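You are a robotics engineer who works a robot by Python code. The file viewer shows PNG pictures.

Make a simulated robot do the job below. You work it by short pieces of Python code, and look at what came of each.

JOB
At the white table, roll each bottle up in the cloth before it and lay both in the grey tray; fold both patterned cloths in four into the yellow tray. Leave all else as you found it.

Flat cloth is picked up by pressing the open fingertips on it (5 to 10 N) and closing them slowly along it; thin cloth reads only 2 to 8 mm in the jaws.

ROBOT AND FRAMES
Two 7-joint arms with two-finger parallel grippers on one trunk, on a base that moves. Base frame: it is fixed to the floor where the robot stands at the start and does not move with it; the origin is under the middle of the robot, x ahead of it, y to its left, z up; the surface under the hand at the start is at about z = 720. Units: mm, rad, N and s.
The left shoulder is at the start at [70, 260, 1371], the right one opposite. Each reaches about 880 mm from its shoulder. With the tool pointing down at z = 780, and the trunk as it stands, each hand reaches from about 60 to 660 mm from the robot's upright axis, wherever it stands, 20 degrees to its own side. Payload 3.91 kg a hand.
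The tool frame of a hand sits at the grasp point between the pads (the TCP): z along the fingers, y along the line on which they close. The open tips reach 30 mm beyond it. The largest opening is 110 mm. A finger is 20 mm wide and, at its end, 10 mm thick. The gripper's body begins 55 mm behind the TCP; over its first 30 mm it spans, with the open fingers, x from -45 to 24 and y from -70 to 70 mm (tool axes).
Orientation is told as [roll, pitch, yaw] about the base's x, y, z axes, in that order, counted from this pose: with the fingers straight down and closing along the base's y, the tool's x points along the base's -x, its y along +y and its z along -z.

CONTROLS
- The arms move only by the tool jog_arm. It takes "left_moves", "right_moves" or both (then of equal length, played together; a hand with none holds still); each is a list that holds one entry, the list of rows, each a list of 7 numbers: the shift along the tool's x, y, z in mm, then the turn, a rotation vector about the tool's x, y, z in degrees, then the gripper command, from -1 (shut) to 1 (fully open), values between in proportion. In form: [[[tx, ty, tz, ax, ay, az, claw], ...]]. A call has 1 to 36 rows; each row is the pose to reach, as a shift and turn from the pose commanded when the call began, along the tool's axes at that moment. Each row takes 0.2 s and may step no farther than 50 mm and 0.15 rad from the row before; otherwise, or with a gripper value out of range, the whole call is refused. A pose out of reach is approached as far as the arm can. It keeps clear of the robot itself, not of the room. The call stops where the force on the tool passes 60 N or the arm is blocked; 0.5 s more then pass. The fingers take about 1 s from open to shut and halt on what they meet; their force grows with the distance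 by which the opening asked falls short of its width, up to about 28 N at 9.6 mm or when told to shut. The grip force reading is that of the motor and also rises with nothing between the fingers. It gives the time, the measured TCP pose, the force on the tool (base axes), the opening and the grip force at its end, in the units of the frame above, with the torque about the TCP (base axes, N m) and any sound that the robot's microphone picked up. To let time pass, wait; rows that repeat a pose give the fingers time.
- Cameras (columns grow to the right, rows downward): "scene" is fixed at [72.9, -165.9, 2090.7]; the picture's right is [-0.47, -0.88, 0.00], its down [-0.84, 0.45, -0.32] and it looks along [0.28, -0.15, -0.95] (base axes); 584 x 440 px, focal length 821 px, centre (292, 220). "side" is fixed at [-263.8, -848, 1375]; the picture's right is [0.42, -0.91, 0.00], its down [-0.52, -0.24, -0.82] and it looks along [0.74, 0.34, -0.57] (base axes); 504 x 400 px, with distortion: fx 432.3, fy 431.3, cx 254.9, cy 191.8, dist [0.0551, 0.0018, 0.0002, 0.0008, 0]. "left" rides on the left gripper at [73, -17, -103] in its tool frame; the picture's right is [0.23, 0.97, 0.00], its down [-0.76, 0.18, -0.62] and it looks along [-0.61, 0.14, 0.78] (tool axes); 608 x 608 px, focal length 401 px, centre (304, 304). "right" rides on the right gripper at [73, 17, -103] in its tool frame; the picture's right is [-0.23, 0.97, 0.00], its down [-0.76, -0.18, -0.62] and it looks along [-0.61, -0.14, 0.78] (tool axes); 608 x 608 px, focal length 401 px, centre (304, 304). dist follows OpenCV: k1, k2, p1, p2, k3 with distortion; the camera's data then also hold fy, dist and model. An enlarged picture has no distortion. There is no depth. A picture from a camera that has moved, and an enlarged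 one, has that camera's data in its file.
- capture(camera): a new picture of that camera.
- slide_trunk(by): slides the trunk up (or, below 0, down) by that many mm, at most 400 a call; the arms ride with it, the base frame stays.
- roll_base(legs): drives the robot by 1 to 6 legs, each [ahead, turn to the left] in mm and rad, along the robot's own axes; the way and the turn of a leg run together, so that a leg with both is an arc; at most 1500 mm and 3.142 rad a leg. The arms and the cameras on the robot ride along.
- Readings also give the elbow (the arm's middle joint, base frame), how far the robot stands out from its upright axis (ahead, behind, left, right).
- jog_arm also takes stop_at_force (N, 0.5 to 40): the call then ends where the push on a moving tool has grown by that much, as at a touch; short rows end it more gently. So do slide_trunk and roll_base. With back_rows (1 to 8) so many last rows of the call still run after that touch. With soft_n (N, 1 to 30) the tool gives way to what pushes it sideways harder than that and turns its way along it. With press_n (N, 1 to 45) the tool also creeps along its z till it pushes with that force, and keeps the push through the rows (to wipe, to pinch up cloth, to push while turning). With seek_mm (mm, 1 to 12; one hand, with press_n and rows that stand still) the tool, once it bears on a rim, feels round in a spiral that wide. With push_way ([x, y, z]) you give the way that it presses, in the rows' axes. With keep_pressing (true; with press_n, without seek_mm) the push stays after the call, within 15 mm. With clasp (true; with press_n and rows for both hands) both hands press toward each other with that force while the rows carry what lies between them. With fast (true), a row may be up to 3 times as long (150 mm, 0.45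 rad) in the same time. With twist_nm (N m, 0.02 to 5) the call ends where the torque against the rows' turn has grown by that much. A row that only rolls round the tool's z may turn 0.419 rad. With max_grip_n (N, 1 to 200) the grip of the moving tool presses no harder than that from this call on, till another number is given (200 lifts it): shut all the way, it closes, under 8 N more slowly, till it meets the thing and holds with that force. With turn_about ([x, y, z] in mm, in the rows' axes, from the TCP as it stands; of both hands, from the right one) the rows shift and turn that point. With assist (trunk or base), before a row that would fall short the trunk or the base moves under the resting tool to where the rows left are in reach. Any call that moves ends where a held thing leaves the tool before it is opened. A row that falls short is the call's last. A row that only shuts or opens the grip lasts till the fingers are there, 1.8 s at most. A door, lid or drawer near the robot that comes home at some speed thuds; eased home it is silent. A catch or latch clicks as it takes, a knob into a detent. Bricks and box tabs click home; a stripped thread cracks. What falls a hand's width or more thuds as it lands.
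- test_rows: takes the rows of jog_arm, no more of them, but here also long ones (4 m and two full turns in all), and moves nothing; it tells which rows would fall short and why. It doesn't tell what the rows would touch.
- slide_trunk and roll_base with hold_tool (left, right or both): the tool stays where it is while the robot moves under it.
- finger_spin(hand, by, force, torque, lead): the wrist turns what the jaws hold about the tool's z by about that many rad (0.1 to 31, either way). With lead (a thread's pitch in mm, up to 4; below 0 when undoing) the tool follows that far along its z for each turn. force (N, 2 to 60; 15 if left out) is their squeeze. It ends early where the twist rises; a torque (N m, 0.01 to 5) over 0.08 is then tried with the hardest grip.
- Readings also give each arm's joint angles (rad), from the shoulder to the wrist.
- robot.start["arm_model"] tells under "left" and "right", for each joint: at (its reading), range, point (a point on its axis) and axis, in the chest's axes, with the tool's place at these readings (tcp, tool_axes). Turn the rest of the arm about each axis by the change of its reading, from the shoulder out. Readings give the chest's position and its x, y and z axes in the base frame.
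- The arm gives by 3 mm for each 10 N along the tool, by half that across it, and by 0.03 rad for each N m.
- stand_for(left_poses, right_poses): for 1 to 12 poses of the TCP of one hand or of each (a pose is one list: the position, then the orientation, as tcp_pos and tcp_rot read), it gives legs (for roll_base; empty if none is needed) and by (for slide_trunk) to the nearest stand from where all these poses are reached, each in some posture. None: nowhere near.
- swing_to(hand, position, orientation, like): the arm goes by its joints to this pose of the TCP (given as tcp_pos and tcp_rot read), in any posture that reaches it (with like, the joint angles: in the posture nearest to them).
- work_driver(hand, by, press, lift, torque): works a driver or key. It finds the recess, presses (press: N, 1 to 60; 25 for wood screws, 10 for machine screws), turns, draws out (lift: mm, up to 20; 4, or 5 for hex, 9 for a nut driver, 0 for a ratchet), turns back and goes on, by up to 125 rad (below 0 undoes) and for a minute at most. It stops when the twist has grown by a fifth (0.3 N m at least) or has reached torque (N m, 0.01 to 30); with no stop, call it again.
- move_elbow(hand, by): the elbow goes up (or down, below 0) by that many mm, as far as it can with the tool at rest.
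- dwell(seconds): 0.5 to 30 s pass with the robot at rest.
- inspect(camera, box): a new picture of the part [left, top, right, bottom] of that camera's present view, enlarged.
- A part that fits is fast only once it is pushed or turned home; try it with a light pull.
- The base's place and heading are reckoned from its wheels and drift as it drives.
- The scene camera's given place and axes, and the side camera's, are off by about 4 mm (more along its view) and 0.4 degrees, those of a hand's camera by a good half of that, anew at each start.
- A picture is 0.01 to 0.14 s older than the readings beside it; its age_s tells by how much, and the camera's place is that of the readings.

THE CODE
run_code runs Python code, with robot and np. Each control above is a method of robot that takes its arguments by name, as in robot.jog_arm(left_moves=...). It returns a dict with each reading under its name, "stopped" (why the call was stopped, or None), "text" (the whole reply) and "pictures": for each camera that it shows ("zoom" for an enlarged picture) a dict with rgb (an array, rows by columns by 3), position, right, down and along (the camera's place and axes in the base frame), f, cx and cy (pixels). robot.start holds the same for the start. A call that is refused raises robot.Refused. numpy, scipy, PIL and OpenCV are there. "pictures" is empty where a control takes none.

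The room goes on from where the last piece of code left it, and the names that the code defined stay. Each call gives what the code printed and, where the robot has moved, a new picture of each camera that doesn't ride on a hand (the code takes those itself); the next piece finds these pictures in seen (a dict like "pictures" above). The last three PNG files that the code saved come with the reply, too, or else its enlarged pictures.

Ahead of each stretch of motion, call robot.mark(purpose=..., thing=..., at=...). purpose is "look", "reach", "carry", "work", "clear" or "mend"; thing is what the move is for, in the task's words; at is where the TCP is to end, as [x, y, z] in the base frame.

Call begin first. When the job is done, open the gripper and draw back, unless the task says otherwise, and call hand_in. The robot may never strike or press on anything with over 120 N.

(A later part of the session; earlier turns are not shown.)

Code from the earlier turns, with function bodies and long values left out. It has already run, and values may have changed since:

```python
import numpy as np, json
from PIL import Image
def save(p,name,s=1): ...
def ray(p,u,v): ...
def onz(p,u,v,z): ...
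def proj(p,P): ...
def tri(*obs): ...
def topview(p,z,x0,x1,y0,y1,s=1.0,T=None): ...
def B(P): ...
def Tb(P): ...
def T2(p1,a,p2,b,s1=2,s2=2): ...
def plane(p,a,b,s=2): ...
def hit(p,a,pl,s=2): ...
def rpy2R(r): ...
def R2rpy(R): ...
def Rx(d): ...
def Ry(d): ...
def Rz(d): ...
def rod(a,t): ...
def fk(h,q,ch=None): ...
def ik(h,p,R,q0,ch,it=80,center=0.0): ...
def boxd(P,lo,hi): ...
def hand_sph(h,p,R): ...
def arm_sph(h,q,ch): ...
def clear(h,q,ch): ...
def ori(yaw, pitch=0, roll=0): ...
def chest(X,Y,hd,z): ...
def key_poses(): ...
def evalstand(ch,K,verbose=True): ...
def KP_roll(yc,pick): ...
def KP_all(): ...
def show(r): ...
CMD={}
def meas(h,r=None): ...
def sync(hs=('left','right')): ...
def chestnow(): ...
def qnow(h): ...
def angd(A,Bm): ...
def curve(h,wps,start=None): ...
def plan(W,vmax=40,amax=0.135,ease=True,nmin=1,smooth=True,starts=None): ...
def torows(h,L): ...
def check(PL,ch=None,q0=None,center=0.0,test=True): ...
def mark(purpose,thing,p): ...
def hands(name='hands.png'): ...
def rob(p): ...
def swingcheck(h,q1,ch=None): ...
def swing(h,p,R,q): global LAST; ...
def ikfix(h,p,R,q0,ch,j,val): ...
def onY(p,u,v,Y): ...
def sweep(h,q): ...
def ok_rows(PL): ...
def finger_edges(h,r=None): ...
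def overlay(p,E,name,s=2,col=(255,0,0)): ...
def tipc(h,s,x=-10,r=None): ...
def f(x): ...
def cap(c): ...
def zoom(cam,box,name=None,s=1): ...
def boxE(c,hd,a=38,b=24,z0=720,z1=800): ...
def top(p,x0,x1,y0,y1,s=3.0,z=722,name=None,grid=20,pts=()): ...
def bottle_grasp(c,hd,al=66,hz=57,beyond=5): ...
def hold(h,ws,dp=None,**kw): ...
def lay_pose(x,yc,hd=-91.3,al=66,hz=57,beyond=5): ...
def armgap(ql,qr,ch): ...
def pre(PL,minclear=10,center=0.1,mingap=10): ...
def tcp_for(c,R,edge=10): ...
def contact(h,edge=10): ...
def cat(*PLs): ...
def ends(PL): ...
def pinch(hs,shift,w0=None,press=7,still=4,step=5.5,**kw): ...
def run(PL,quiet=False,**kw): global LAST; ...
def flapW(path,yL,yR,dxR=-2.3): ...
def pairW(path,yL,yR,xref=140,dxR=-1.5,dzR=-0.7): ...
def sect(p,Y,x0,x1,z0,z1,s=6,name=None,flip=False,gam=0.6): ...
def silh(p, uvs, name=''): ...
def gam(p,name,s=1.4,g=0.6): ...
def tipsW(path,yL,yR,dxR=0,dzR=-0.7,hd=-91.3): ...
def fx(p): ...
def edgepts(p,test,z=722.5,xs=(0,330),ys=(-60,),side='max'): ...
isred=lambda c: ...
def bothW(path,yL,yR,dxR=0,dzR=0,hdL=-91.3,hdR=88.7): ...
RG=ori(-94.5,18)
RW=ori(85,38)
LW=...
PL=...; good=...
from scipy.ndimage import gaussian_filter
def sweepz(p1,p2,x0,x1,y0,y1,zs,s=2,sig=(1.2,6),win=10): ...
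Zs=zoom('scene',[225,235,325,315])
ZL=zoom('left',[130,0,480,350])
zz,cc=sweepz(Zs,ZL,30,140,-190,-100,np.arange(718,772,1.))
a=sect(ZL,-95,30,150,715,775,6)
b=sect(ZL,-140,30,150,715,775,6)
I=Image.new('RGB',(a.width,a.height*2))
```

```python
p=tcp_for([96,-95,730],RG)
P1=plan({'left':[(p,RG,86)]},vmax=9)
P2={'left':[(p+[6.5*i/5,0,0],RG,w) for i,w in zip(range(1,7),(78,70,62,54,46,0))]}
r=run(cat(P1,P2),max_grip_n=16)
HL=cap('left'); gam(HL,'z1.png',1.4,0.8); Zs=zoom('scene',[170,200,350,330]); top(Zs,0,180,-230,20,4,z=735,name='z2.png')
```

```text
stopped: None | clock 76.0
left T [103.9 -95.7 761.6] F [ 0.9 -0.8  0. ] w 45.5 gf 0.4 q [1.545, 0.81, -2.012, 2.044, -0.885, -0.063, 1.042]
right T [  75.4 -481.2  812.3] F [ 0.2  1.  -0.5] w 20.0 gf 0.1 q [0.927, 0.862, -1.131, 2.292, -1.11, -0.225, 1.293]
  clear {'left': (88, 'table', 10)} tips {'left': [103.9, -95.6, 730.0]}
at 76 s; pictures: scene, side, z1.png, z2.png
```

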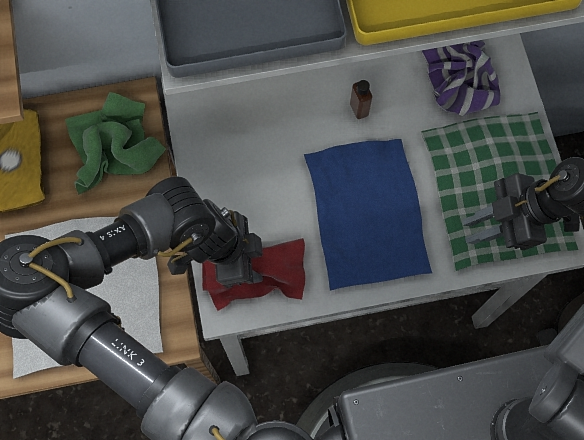

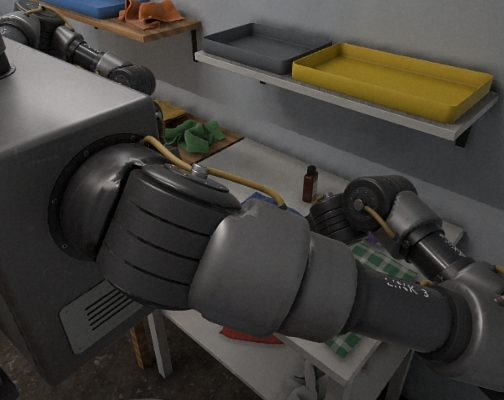

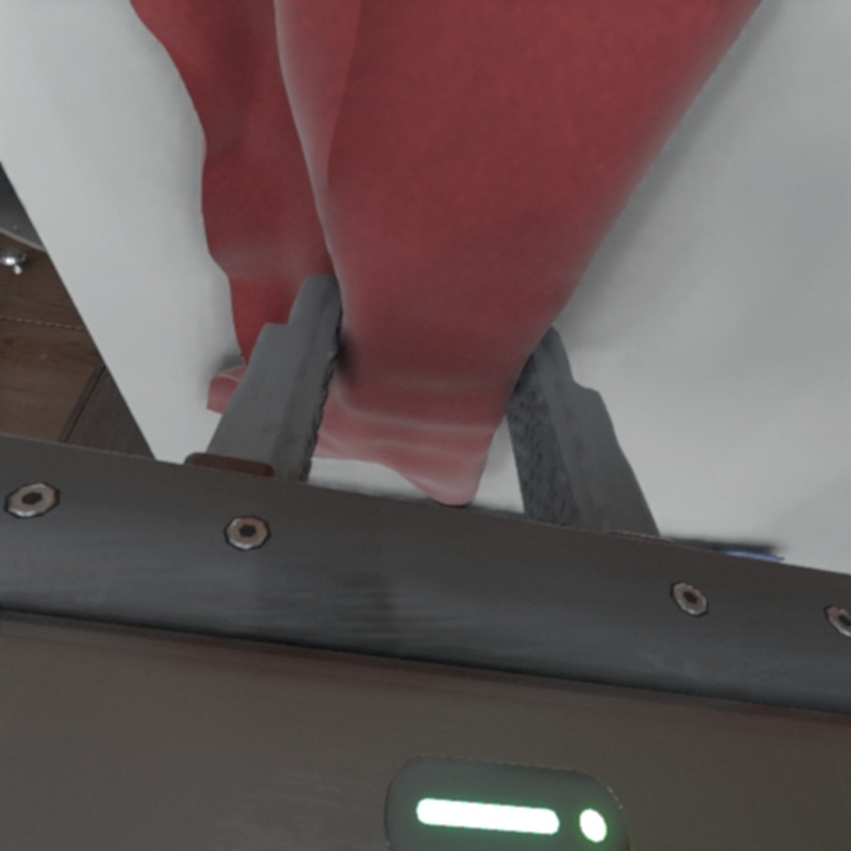

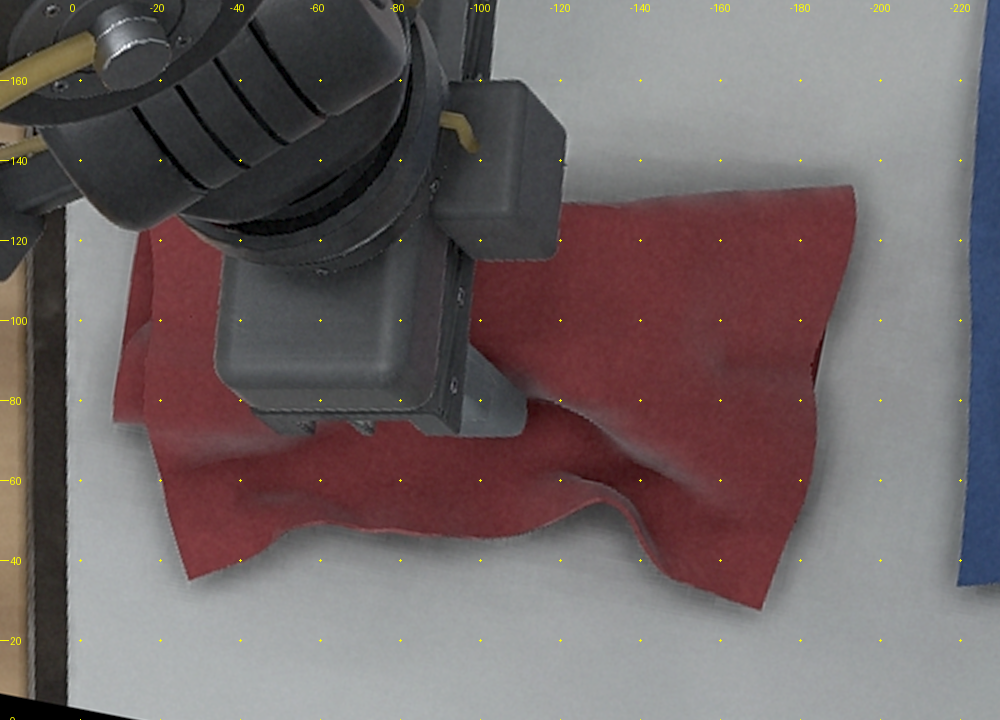

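```python
r=hold('left',[0,0,0]); HL=cap('left'); gam(HL,'z1.png',1.2,0.8)
```

```text
stopped: None | clock 77.0
left T [103.9 -95.7 761.9] F [ 0.7 -0.7  0.3] w 43.0 gf 16.3 q [1.545, 0.812, -2.012, 2.044, -0.885, -0.061, 1.042]
right T [  75.3 -481.1  812.3] F [ 0.3  1.  -0.6] w 20.0 gf 0.0 q [0.927, 0.862, -1.131, 2.292, -1.11, -0.225, 1.293]
  clear {'left': (88, 'table', 10)} tips {'left': [103.9, -95.6, 730.3]}
at 77 s; pictures: scene, side, z1.png
```

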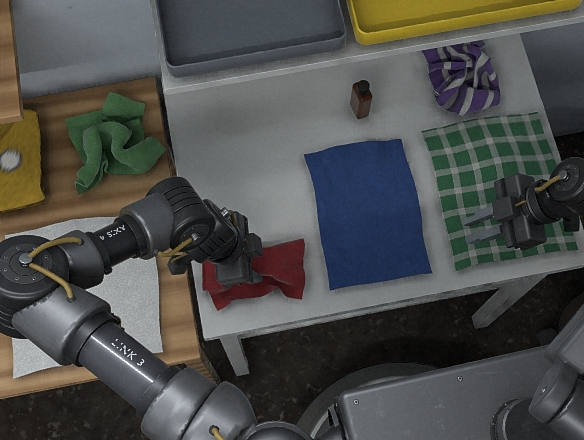

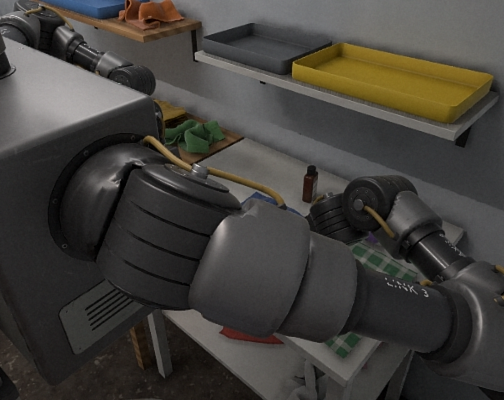

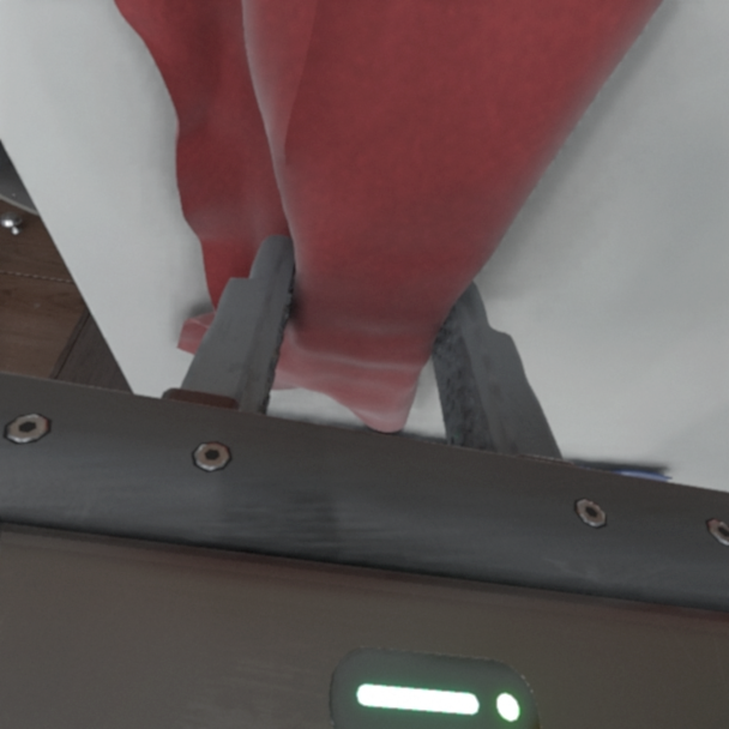

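```python
R1=Ry(-20)@ori(-93,18)
PL=plan({'left':[(tcp_for([104,-96,760],RG),RG,0),(tcp_for([116,-102,815],R1),R1,0)]},vmax=25)
if pre(PL):
    mark('carry','green bottle rolled in the red cloth',[420,-150,1090]); r=run(PL)
    HR=cap('right'); uv=proj(HR,B([116,-150,810])); print(uv)
    ZR=zoom('right',[uv[0]-80,uv[1]-80,uv[0]+80,uv[1]+80]); gam(ZR,'z1.png',1.3); HL=cap('left'); gam(HL,'z2.png',1.2,0.8); Zs=zoom('scene',[170,180,350,320]); gam(Zs,'z3.png',1.8)
```

```text
left rows 5 min clear (102, 'table', 10, 0) max err 0.0 q [1.48, 0.94, -1.65, 2.38, -1.11, -0.4, 1.19] elbow [ -13.  212. 1106.]
arm gap 356
test: every row is in reach
stopped: None | clock 78.5
left T [ 105.4 -102.2  844.8] F [ 0.9 -0.6 -1.4] w 43.0 gf 16.9 q [1.702, 0.906, -1.972, 2.379, -0.909, -0.398, 1.182]
right T [  75.6 -481.2  812.2] F [ 0.1  1.1 -0.5] w 20.0 gf 0.0 q [0.932, 0.862, -1.129, 2.295, -1.114, -0.223, 1.3]
  clear {'left': (150, 'table', 2)} tips {'left': [116.2, -101.9, 815.1]}
[345.8 364.3]
at 79 s; pictures: scene, side, z1.png, z2.png, z3.png
```

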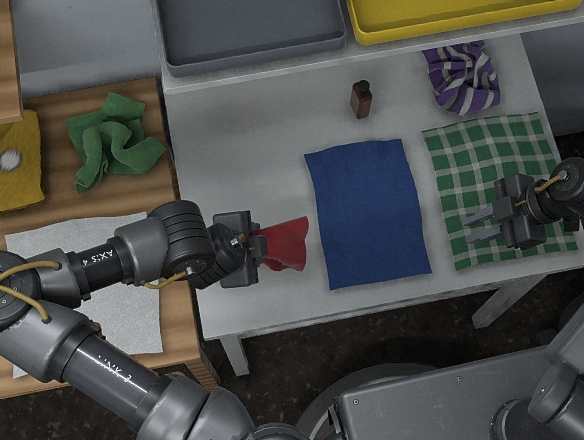

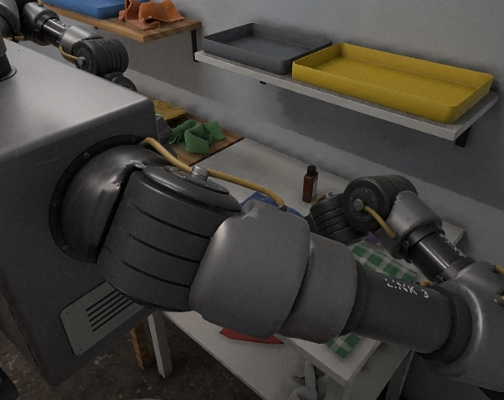

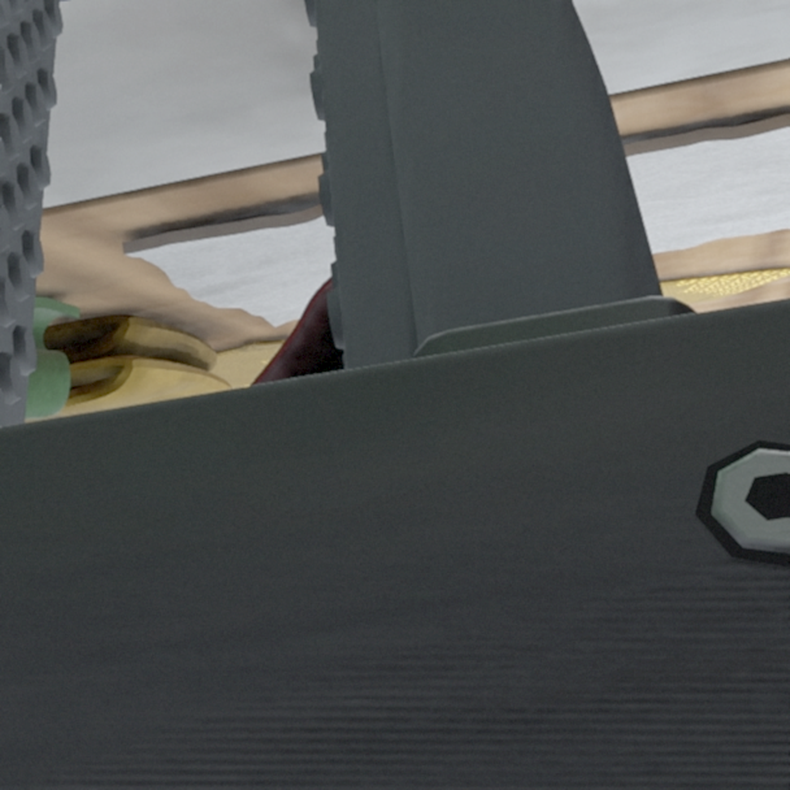

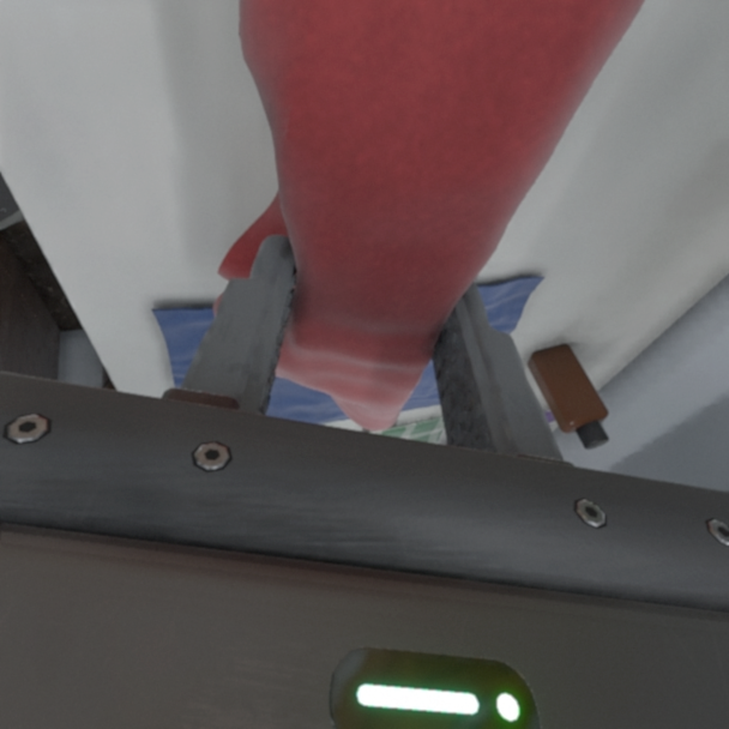

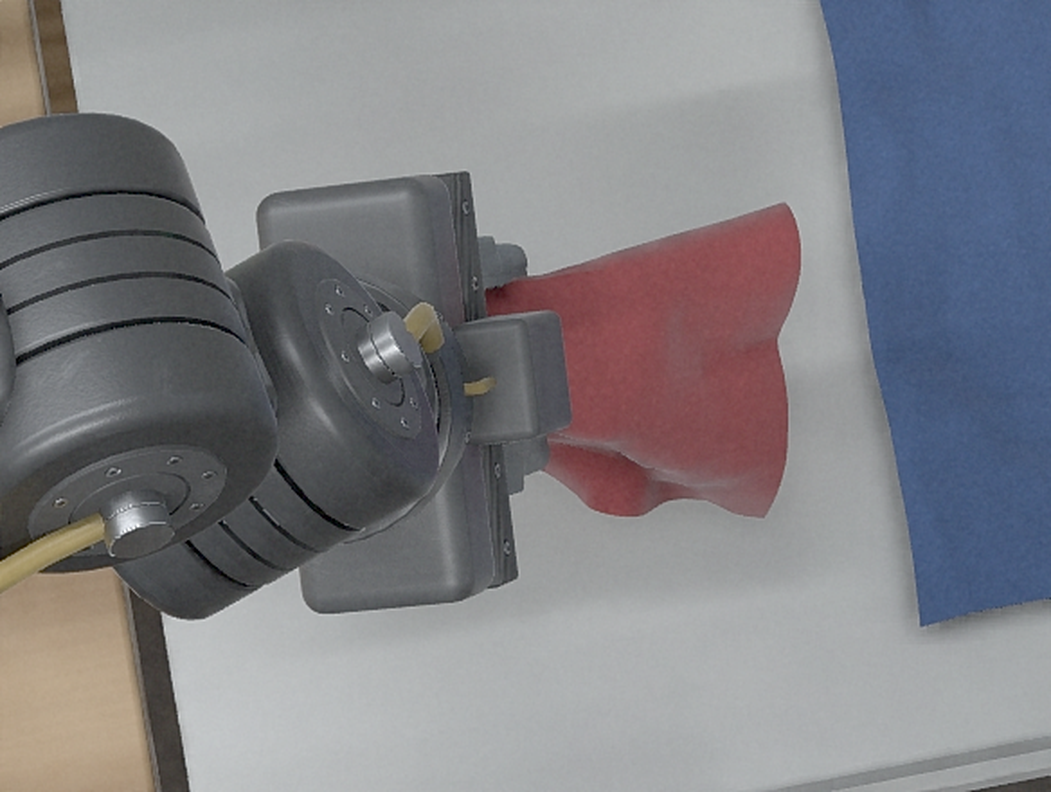

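```python
R2=Ry(-25)@ori(-91,18); R3=Ry(-33)@ori(-90,18)
PL=plan({'left':[(tcp_for([175,-125,950],R2),R2,0),(tcp_for([215,-140,1100],R2),R2,0),(tcp_for([290,-150,1165],R2),R2,0),(tcp_for([400,-155,1155],R3),R3,0),(tcp_for([448,-155,1112],R3),R3,0)]},vmax=40)
if pre(PL,15):
    r=run(PL); HL=cap('left'); gam(HL,'z2.png',1.2,0.8); Zd=zoom('side',[190,0,350,100]); gam(Zd,'z1.png',2.2); Zs=zoom('scene',[140,0,380,110]); gam(Zs,'z3.png',1.8,0.8)
```

```text
left rows 16 min clear (63, 'wall', 10, 15) max err 0.0 q [2.01, 0.32, -1.72, 0.96, -1.14, 0.27, 0.65] elbow [  82.   17. 1283.]
arm gap 350
test: every row is in reach
stopped: None | clock 82.2
left T [ 430.9 -154.5 1138.1] F [ 0.4 -0.4 -1.1] w 43.0 gf 16.3 q [2.087, 0.316, -1.939, 1.031, -0.974, 0.387, 0.791]
right T [  75.4 -481.1  812.3] F [ 0.1  0.9 -0.5] w 20.0 gf 0.0 q [0.929, 0.862, -1.131, 2.293, -1.112, -0.225, 1.297]
  clear {'left': (62, 'wall', 10)} tips {'left': [448.1, -154.3, 1111.5]}
at 82 s; pictures: scene, side, z2.png, z1.png, z3.png
```

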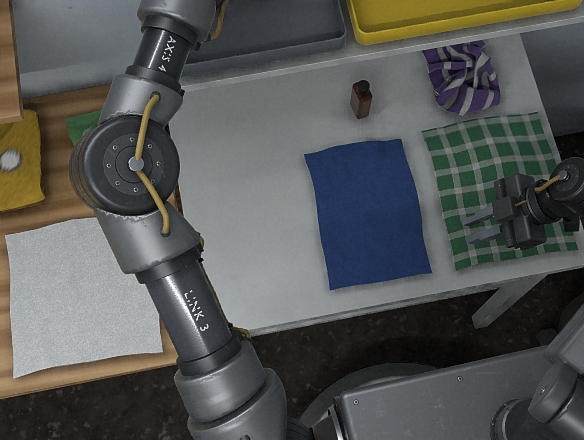

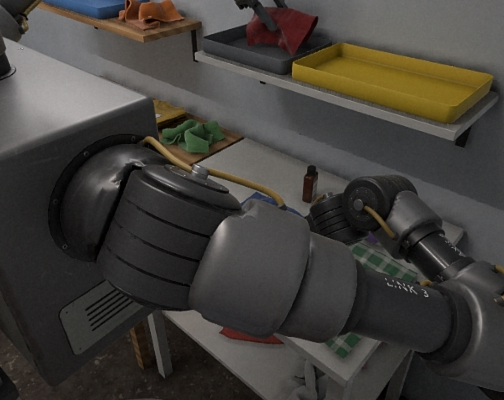

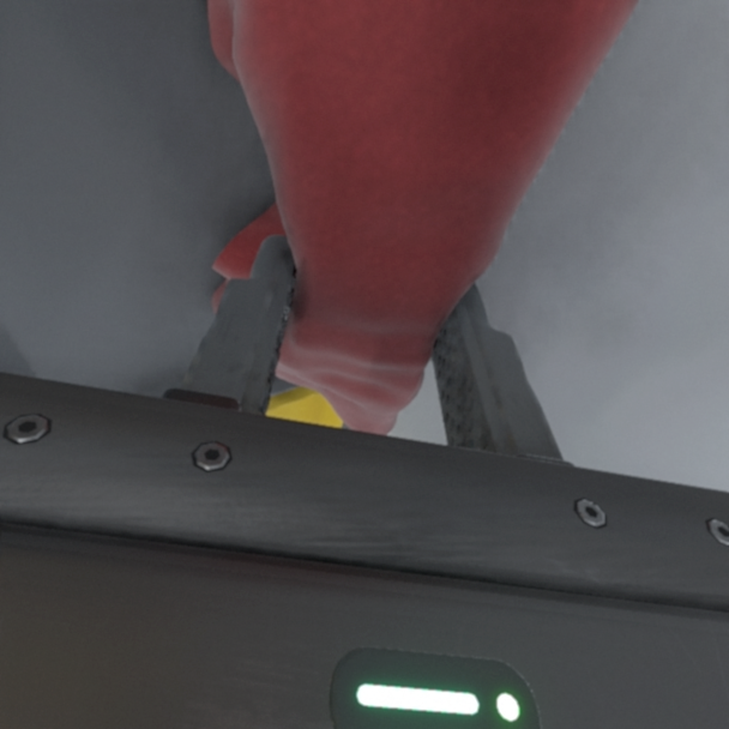

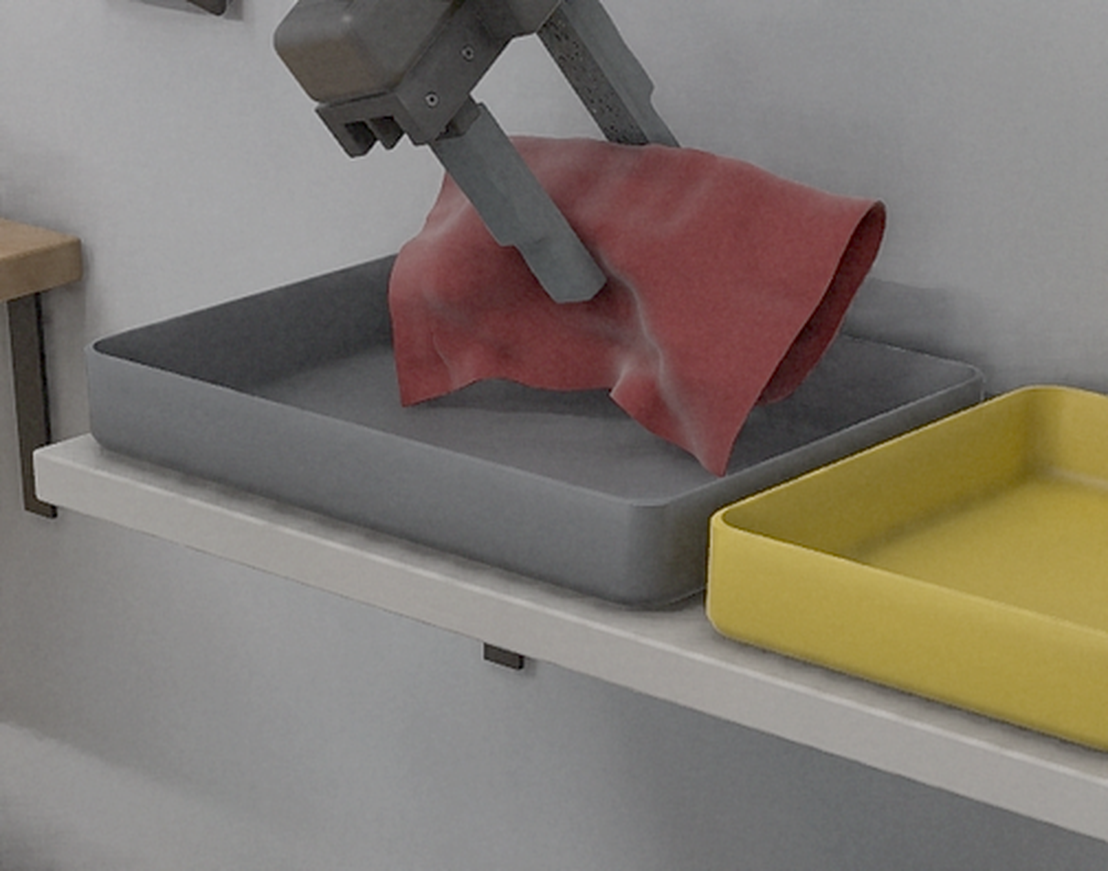

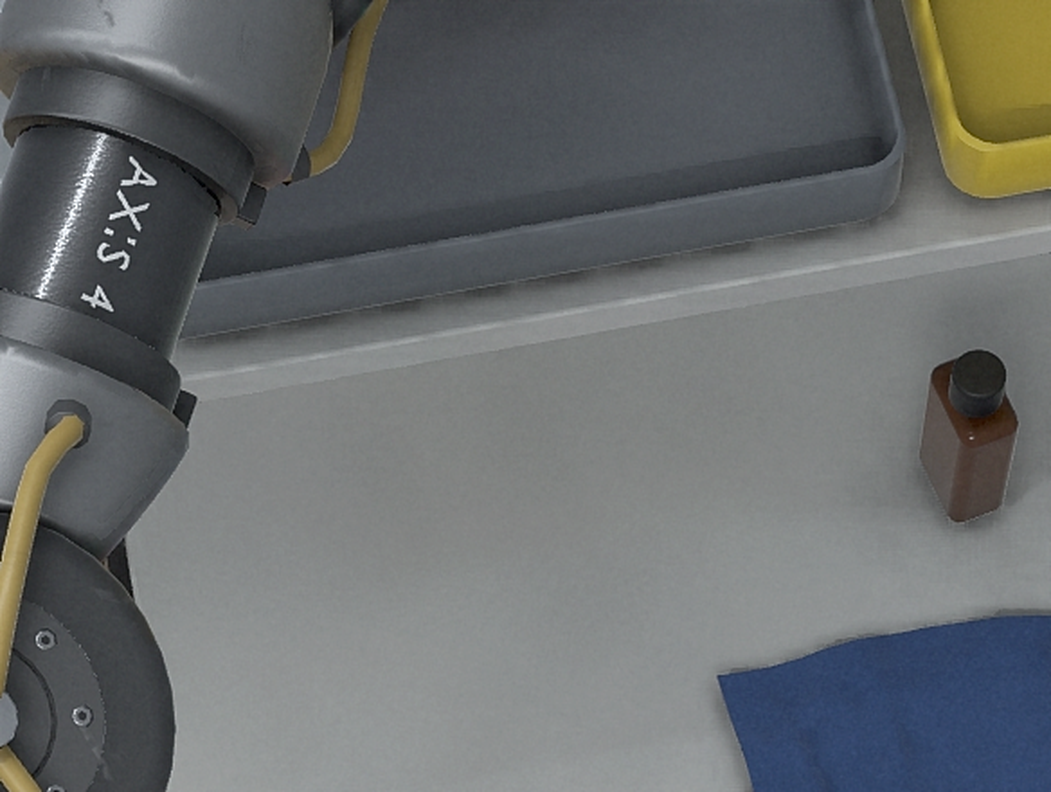

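```python
overlay(Zd,finger_edges('left'),'z1.png',2.2,col=(0,255,0))
print('buckle',T2(HL,(213,268),Zd,(610,392),1.2,2.2)); print('corner',T2(HL,(213,303),Zd,(722,477),1.2,2.2))
print('left corner',[onY(Zd,402/2.2,405/2.2,Y) for Y in (-80,-90,-100)], 'right',[onY(Zd,722/2.2,477/2.2,Y) for Y in (-225,-235,-245)],'mid',[onY(Zd,540/2.2,385/2.2,Y) for Y in (-150,-160,-170)])
for nm,a in dict(nl=(88,348),nr=(650,503),fr=(980,368)).items(): print(nm,Tb(onz(Zd,a[0]/2.2,a[1]/2.2,1077)))
p,R=meas('left'); print([ (p+R@np.array([10,s*21.5,30])) for s in (1,-1)])
```

```text
buckle (array([ 413.8, -191.5, 1069.4]), [1.6, 1.6])
corner (array([ 418.9, -237.3, 1049. ]), [1.4, 1.4])
left corner [array([ 431.6,  -80. , 1040.1]), array([ 420.7,  -90. , 1044.5]), array([ 409.9, -100. , 1048.9])] right [array([ 436.9, -225. , 1043.1]), array([ 423.5, -235. , 1048.5]), array([ 410.1, -245. , 1053.8])] mid [array([ 427.7, -150. , 1061.8]), array([ 415.9, -160. , 1066.3]), array([ 404. , -170. , 1070.8])]
nl [ 316.1  -38.3 1077. ]
nr [ 317.8 -287.2 1077. ]
fr [ 503.  -282.7 1077. ]
[array([ 466.1, -154.2, 1123.2]), array([ 430. , -154.3, 1099.9])]
at 82 s; pictures: z1.png
```

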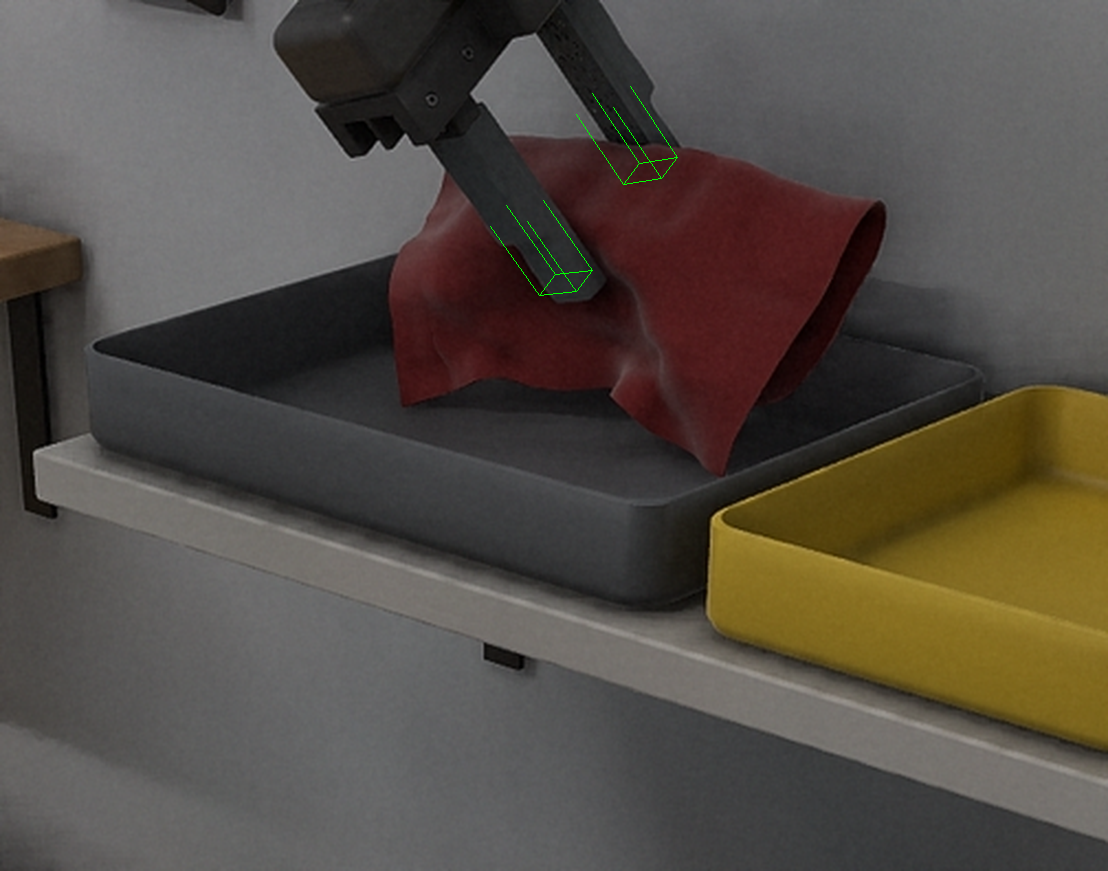

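```python
def rearpad(x,z,roll,y=-154,lean=18,w=43,hd=-90):
    R=Ry(roll)@ori(hd,lean); return (np.array([x,y,z])-R@np.array([10,-w/2,30.]),R,0)
PL=plan({'left':[rearpad(463,1104,-50),rearpad(446,1092,-48),rearpad(429,1074,-38),rearpad(419,1062,-22),rearpad(419,1061,-12)]},vmax=10)
if pre(PL,5):
    mark('carry','green bottle rolled in the red cloth',PL['left'][-1][0]); r=run(PL); HL=cap('left'); gam(HL,'z2.png',1.2,0.8); Zd=zoom('side',[190,0,350,100]); gam(Zd,'z1.png',2.2)
```

```text
left rows 11 min clear (32, 'wall', 10, 10) max err 1.4 q [2.0, -0.01, -2.54, 0.47, -0.84, 1.21, 0.87] elbow [ 104.  -93. 1266.]
arm gap 441
test: every row is in reach
stopped: None | clock 85.0
left T [ 434.1 -154.9 1096.9] F [ 2.1 -0.8  1.2] w 43.0 gf 15.9 q [2.0, -0.012, -2.557, 0.463, -0.808, 1.227, 0.899]
right T [  75.3 -481.   812.3] F [ 0.   0.9 -0.6] w 20.0 gf 0.1 q [0.929, 0.862, -1.131, 2.293, -1.112, -0.225, 1.297]
  clear {'left': (30, 'wall', 10)} tips {'left': [440.7, -154.7, 1066.0]}
at 85 s; pictures: scene, side, z2.png, z1.png
```

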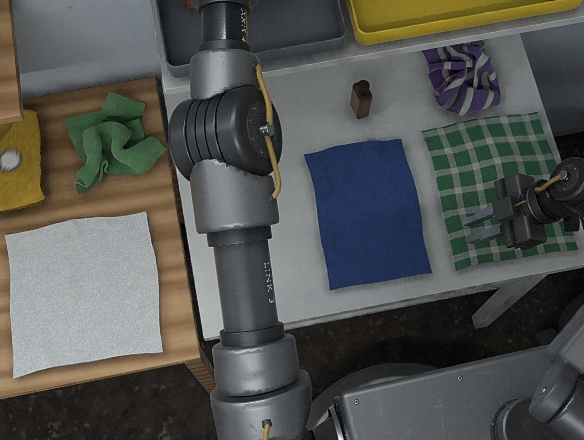

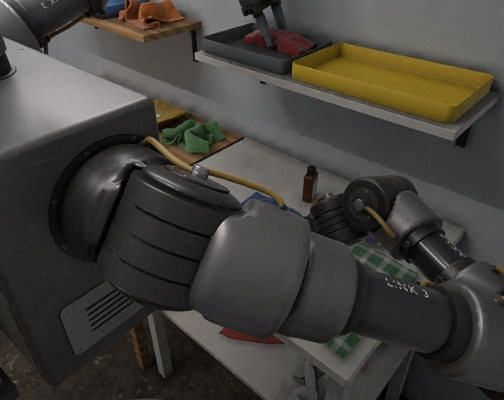

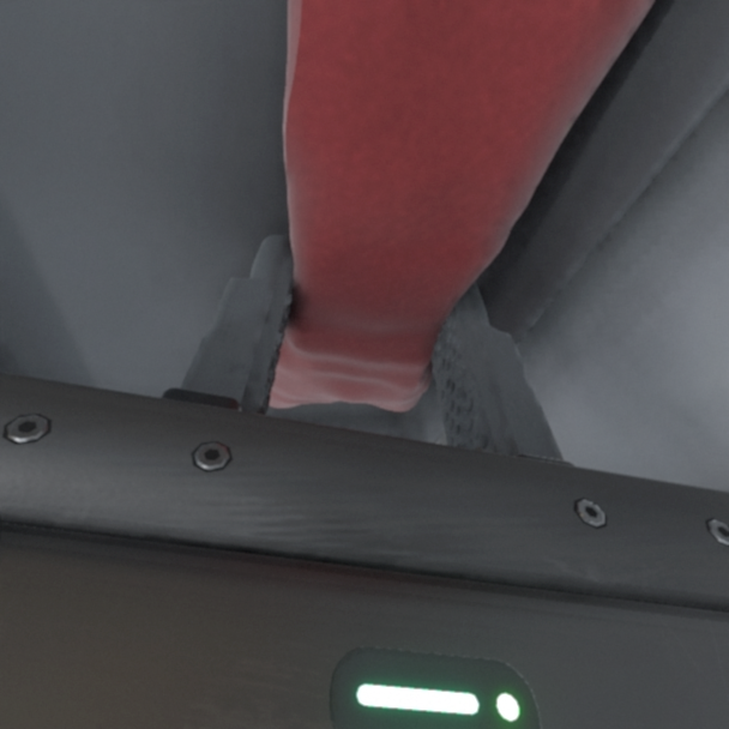

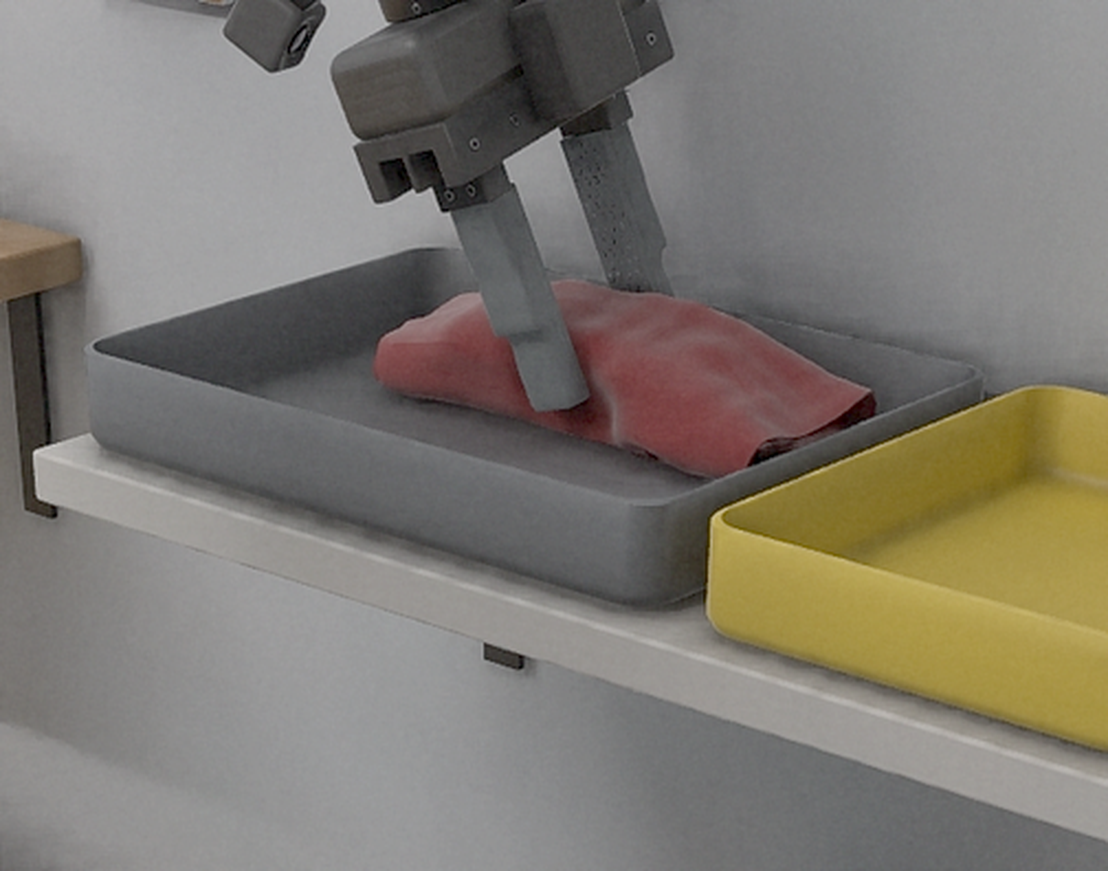

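```python
p,R=CMD['left']
P1={'left':[(p,R,50),(p,R,58)]}
Ra=Ry(-22)@ori(-90,18)
P2=plan({'left':[(p+[-8,0,36],Ry(-15)@ori(-90,18),58),(np.array([360,-150,1175.]),Ra,62),(np.array([215,-150,1150.]),Ry(-12)@ori(-86,32),66),(np.array([175,-170,1020.]),ori(-80,48),66)]},starts=ends(P1))
PL=cat(P1,P2)
if pre(PL,10):
    mark('clear','green bottle rolled in the red cloth',PL['left'][-1][0]); r=run(PL)
    Zd=zoom('side',[220,10,330,80]); gam(Zd,'z1.png',2.2)
BP,BR,bh=bottle_grasp(np.array([366.5,-345.5]),-77.5); print(BP)
PL=plan({'left':[(np.array([200,-205,880.]),ori(-77.5,62),66),(np.array([290,-240,815.]),BR,66),(BP-45*bh+[0,0,5],BR,66),(BP,BR,66)]}); print(pre(PL))
```

```text
left rows 14 min clear (32, 'wall', 10, 0) max err 1.6 q [1.6, 0.92, -1.35, 2.06, -0.94, 0.31, 1.47] elbow [  -8.  208. 1146.]
arm gap 375
test: every row is in reach
stopped: None | clock 89.4
left T [ 175.2 -169.9 1020.1] F [ 1.2 -0.9  0.2] w 66.0 gf 0.0 q [1.813, 0.93, -1.669, 2.066, -0.735, 0.342, 1.503]
right T [  75.2 -481.2  812.5] F [ 0.   1.2 -0.5] w 20.0 gf 0.0 q [0.93, 0.862, -1.129, 2.295, -1.114, -0.223, 1.3]
  clear {'left': (61, 'shelf', 10)} tips {'left': [177.8, -185.4, 992.6]}
[ 361.7 -323.6  789.2]
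left rows 11 min clear (16, 'table', 0, 10) max err 0.0 q [1.1, 0.24, -1.27, 0.87, -0.67, 0.46, 0.71] elbow [ 84. -10. 969.]
arm gap 246
test: every row is in reach
True
at 89 s; pictures: scene, side, z1.png
```

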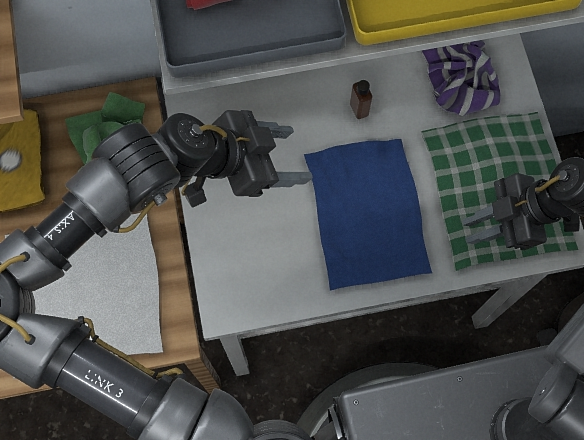

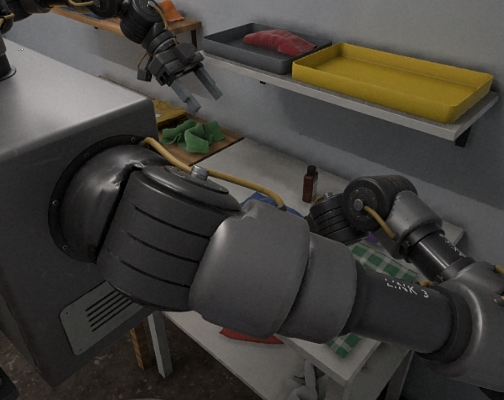

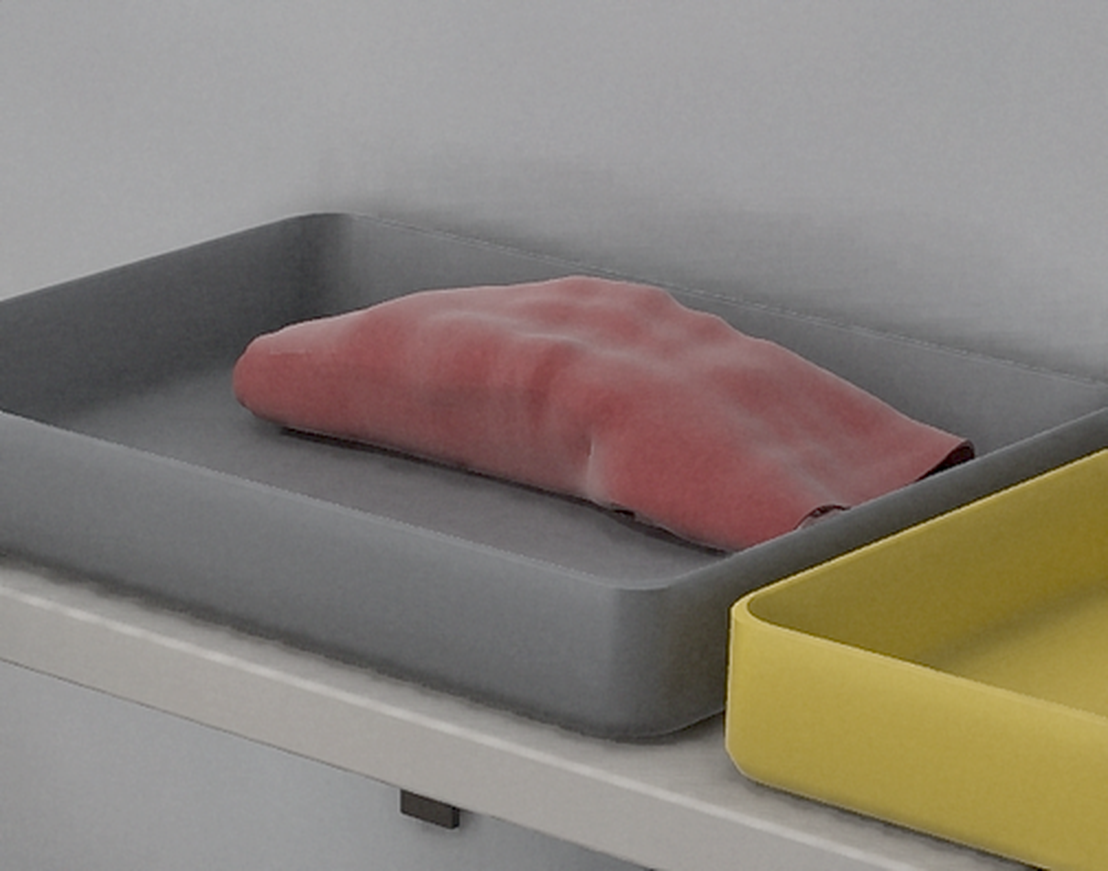

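```python
mark('reach','brown bottle',BP)
r=run(PL)
HL=cap('left'); overlay(HL,boxE(np.array([366.5,-345.5]),12.5,39,23.5,z1=799)+finger_edges('left'),'z1.png',1.5)
Zs=zoom('scene',[290,50,410,140]); overlay(Zs,boxE(np.array([366.5,-345.5]),12.5,39,23.5,z1=799)+finger_edges('left'),'z2.png',1.6)
```

```text
stopped: None | clock 92.1
left T [ 361.5 -323.9  788.9] F [ 0.8 -0.9  0.3] w 66.0 gf 0.1 q [1.223, 0.281, -1.71, 0.965, -0.229, 0.559, 1.096]
right T [  75.6 -480.9  812.2] F [ 0.3  1.5 -0.4] w 20.0 gf 0.0 q [0.927, 0.862, -1.131, 2.292, -1.11, -0.225, 1.295]
  clear {'left': (16, 'table', 0)} tips {'left': [366.5, -346.7, 767.5]}
at 92 s; pictures: scene, side, z1.png, z2.png
```

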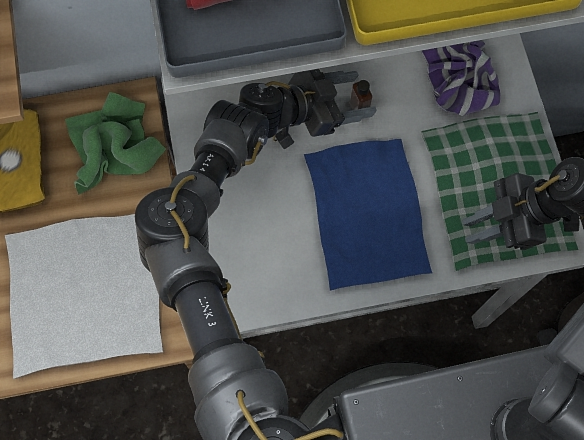

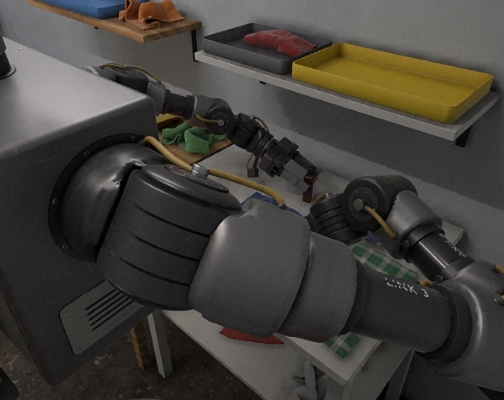

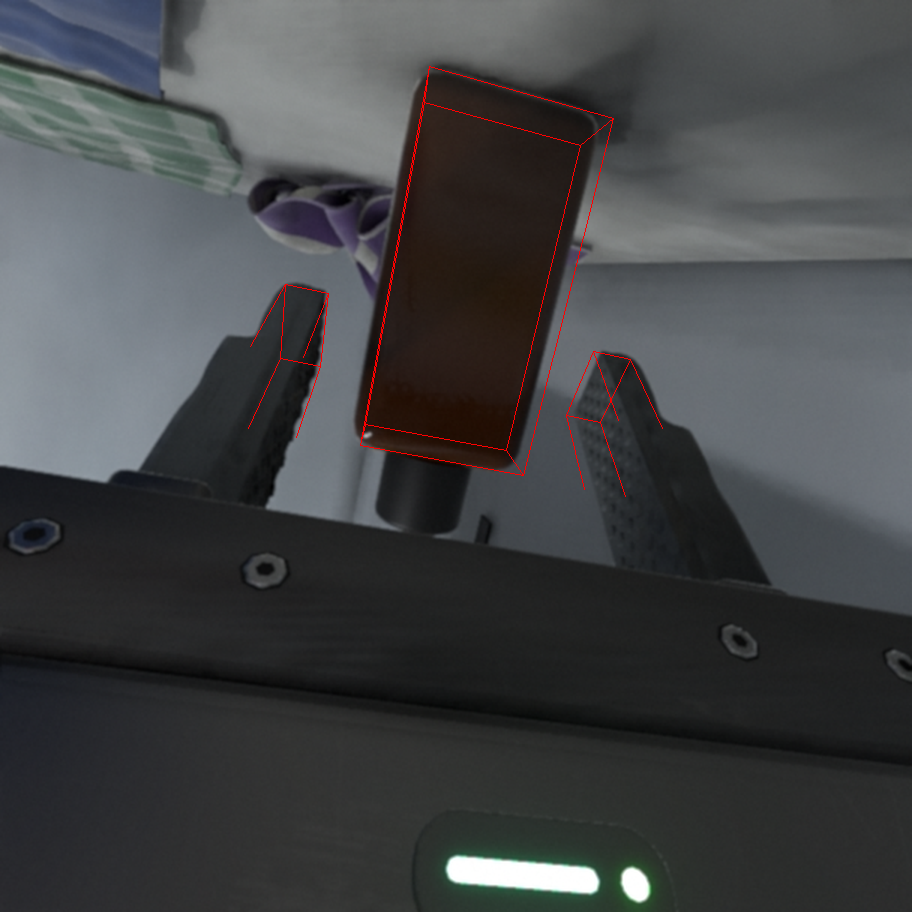

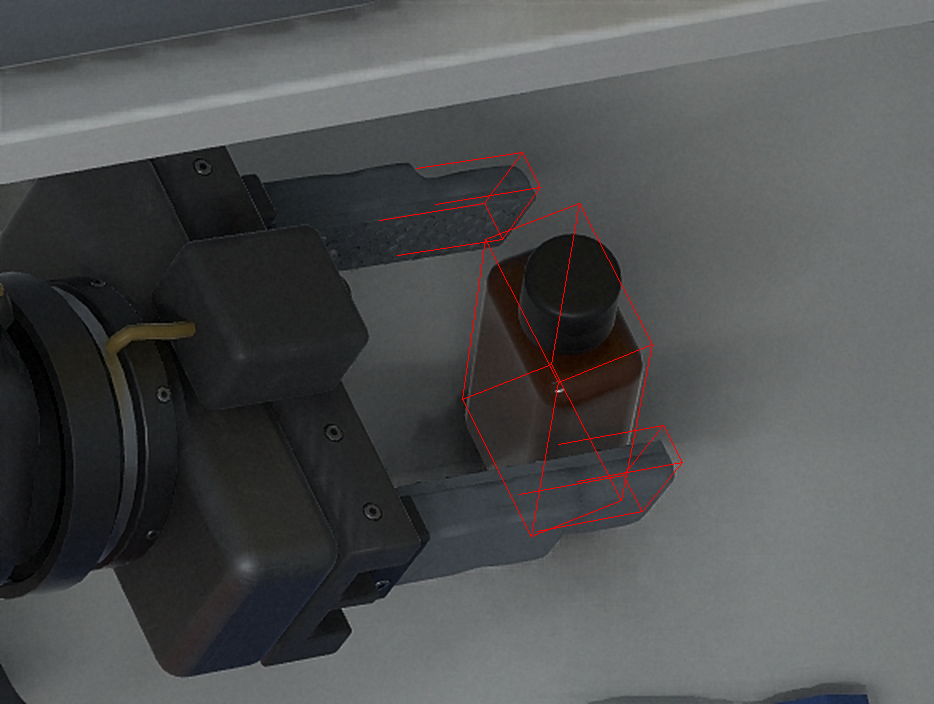

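```python
r=hold('left',[47,0,0],dp=-2.2*BR[:,1],max_grip_n=14)
LP,LR=lay_pose(137,-314); LP=LP+[0,0,-3]; print(LP)
PL=plan({'left':[(BP+[-14,4,22],BR,0),([270,-315,825],ori(-80,52),0),([185,-322,810],ori(-87,5),0),(LP+[0,0,22],LR,0),(LP+[0,0,5],LR,0)]}); good=pre(PL,10)
if good and 37<r['left_gripper_width']<42 and r['left_finger_force']>8:
    mark('carry','brown bottle',LP); r=run(PL)
    p,R=CMD['left']; r=run({'left':[(p+[0,0,-2*i],R,0) for i in range(1,6)]},stop_at_force=2.5)
    HL,HR=hands()
```

```text
stopped: None | clock 94.0
left T [ 360.  -324.3  789.1] F [ 1.4 -1.3  0.5] w 39.7 gf 14.0 q [1.222, 0.286, -1.709, 0.977, -0.229, 0.55, 1.094]
right T [  75.6 -481.2  812.2] F [ 0.2  1.2 -0.6] w 20.0 gf 0.0 q [0.927, 0.862, -1.131, 2.292, -1.11, -0.225, 1.295]
  clear {'left': (16, 'table', 0)} tips {'left': [365.0, -347.0, 767.7]}
[ 136.5 -335.2  754.2]
left rows 15 min clear (19, 'shelf', 17, 2) max err 3.3 q [1.58, -0.37, -2.13, 1.32, -1.44, 0.17, 1.61] elbow [  97. -234. 1119.]
arm gap 40
test: every row is in reach
stopped: None | clock 97.7
left T [ 136.6 -335.8  759.5] F [-0.1 -0.1 -0.8] w 39.7 gf 13.6 q [1.621, -0.412, -2.208, 1.312, -1.363, 0.251, 1.627]
right T [  75.6 -481.3  812.2] F [ 0.3  0.9 -0.8] w 20.0 gf 0.0 q [0.929, 0.862, -1.133, 2.292, -1.11, -0.225, 1.297]
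  clear {'left': (74, 'table', 9)} tips {'left': [136.9, -314.5, 736.1]}
 resync left off [-0.1 -1.   5.7] 0.006
stopped: stopped in row 4 (left hand): the force on the tool changed by as much as was asked; the commanded pose now lies on the row's line, as far along as the tool got | clock 99.0
left T [ 136.4 -336.2  754.9] F [ 0.2 -0.2  0.9] w 39.7 gf 13.8 q [1.602, -0.412, -2.196, 1.293, -1.382, 0.234, 1.614]
right T [  75.5 -481.2  812.1] F [ 0.4  1.  -0.8] w 20.0 gf 0.0 q [0.932, 0.862, -1.133, 2.295, -1.112, -0.223, 1.3]
  >> ["stopped in row 4 (left hand): the force on the tool changed by as much as was asked; the commanded pose now lies on the row's line, as far along as the tool got"]
  clear {'left': (69, 'table', 9)} tips {'left': [136.7, -314.9, 731.5]}
at 99 s; pictures: scene, side, hands.png
```

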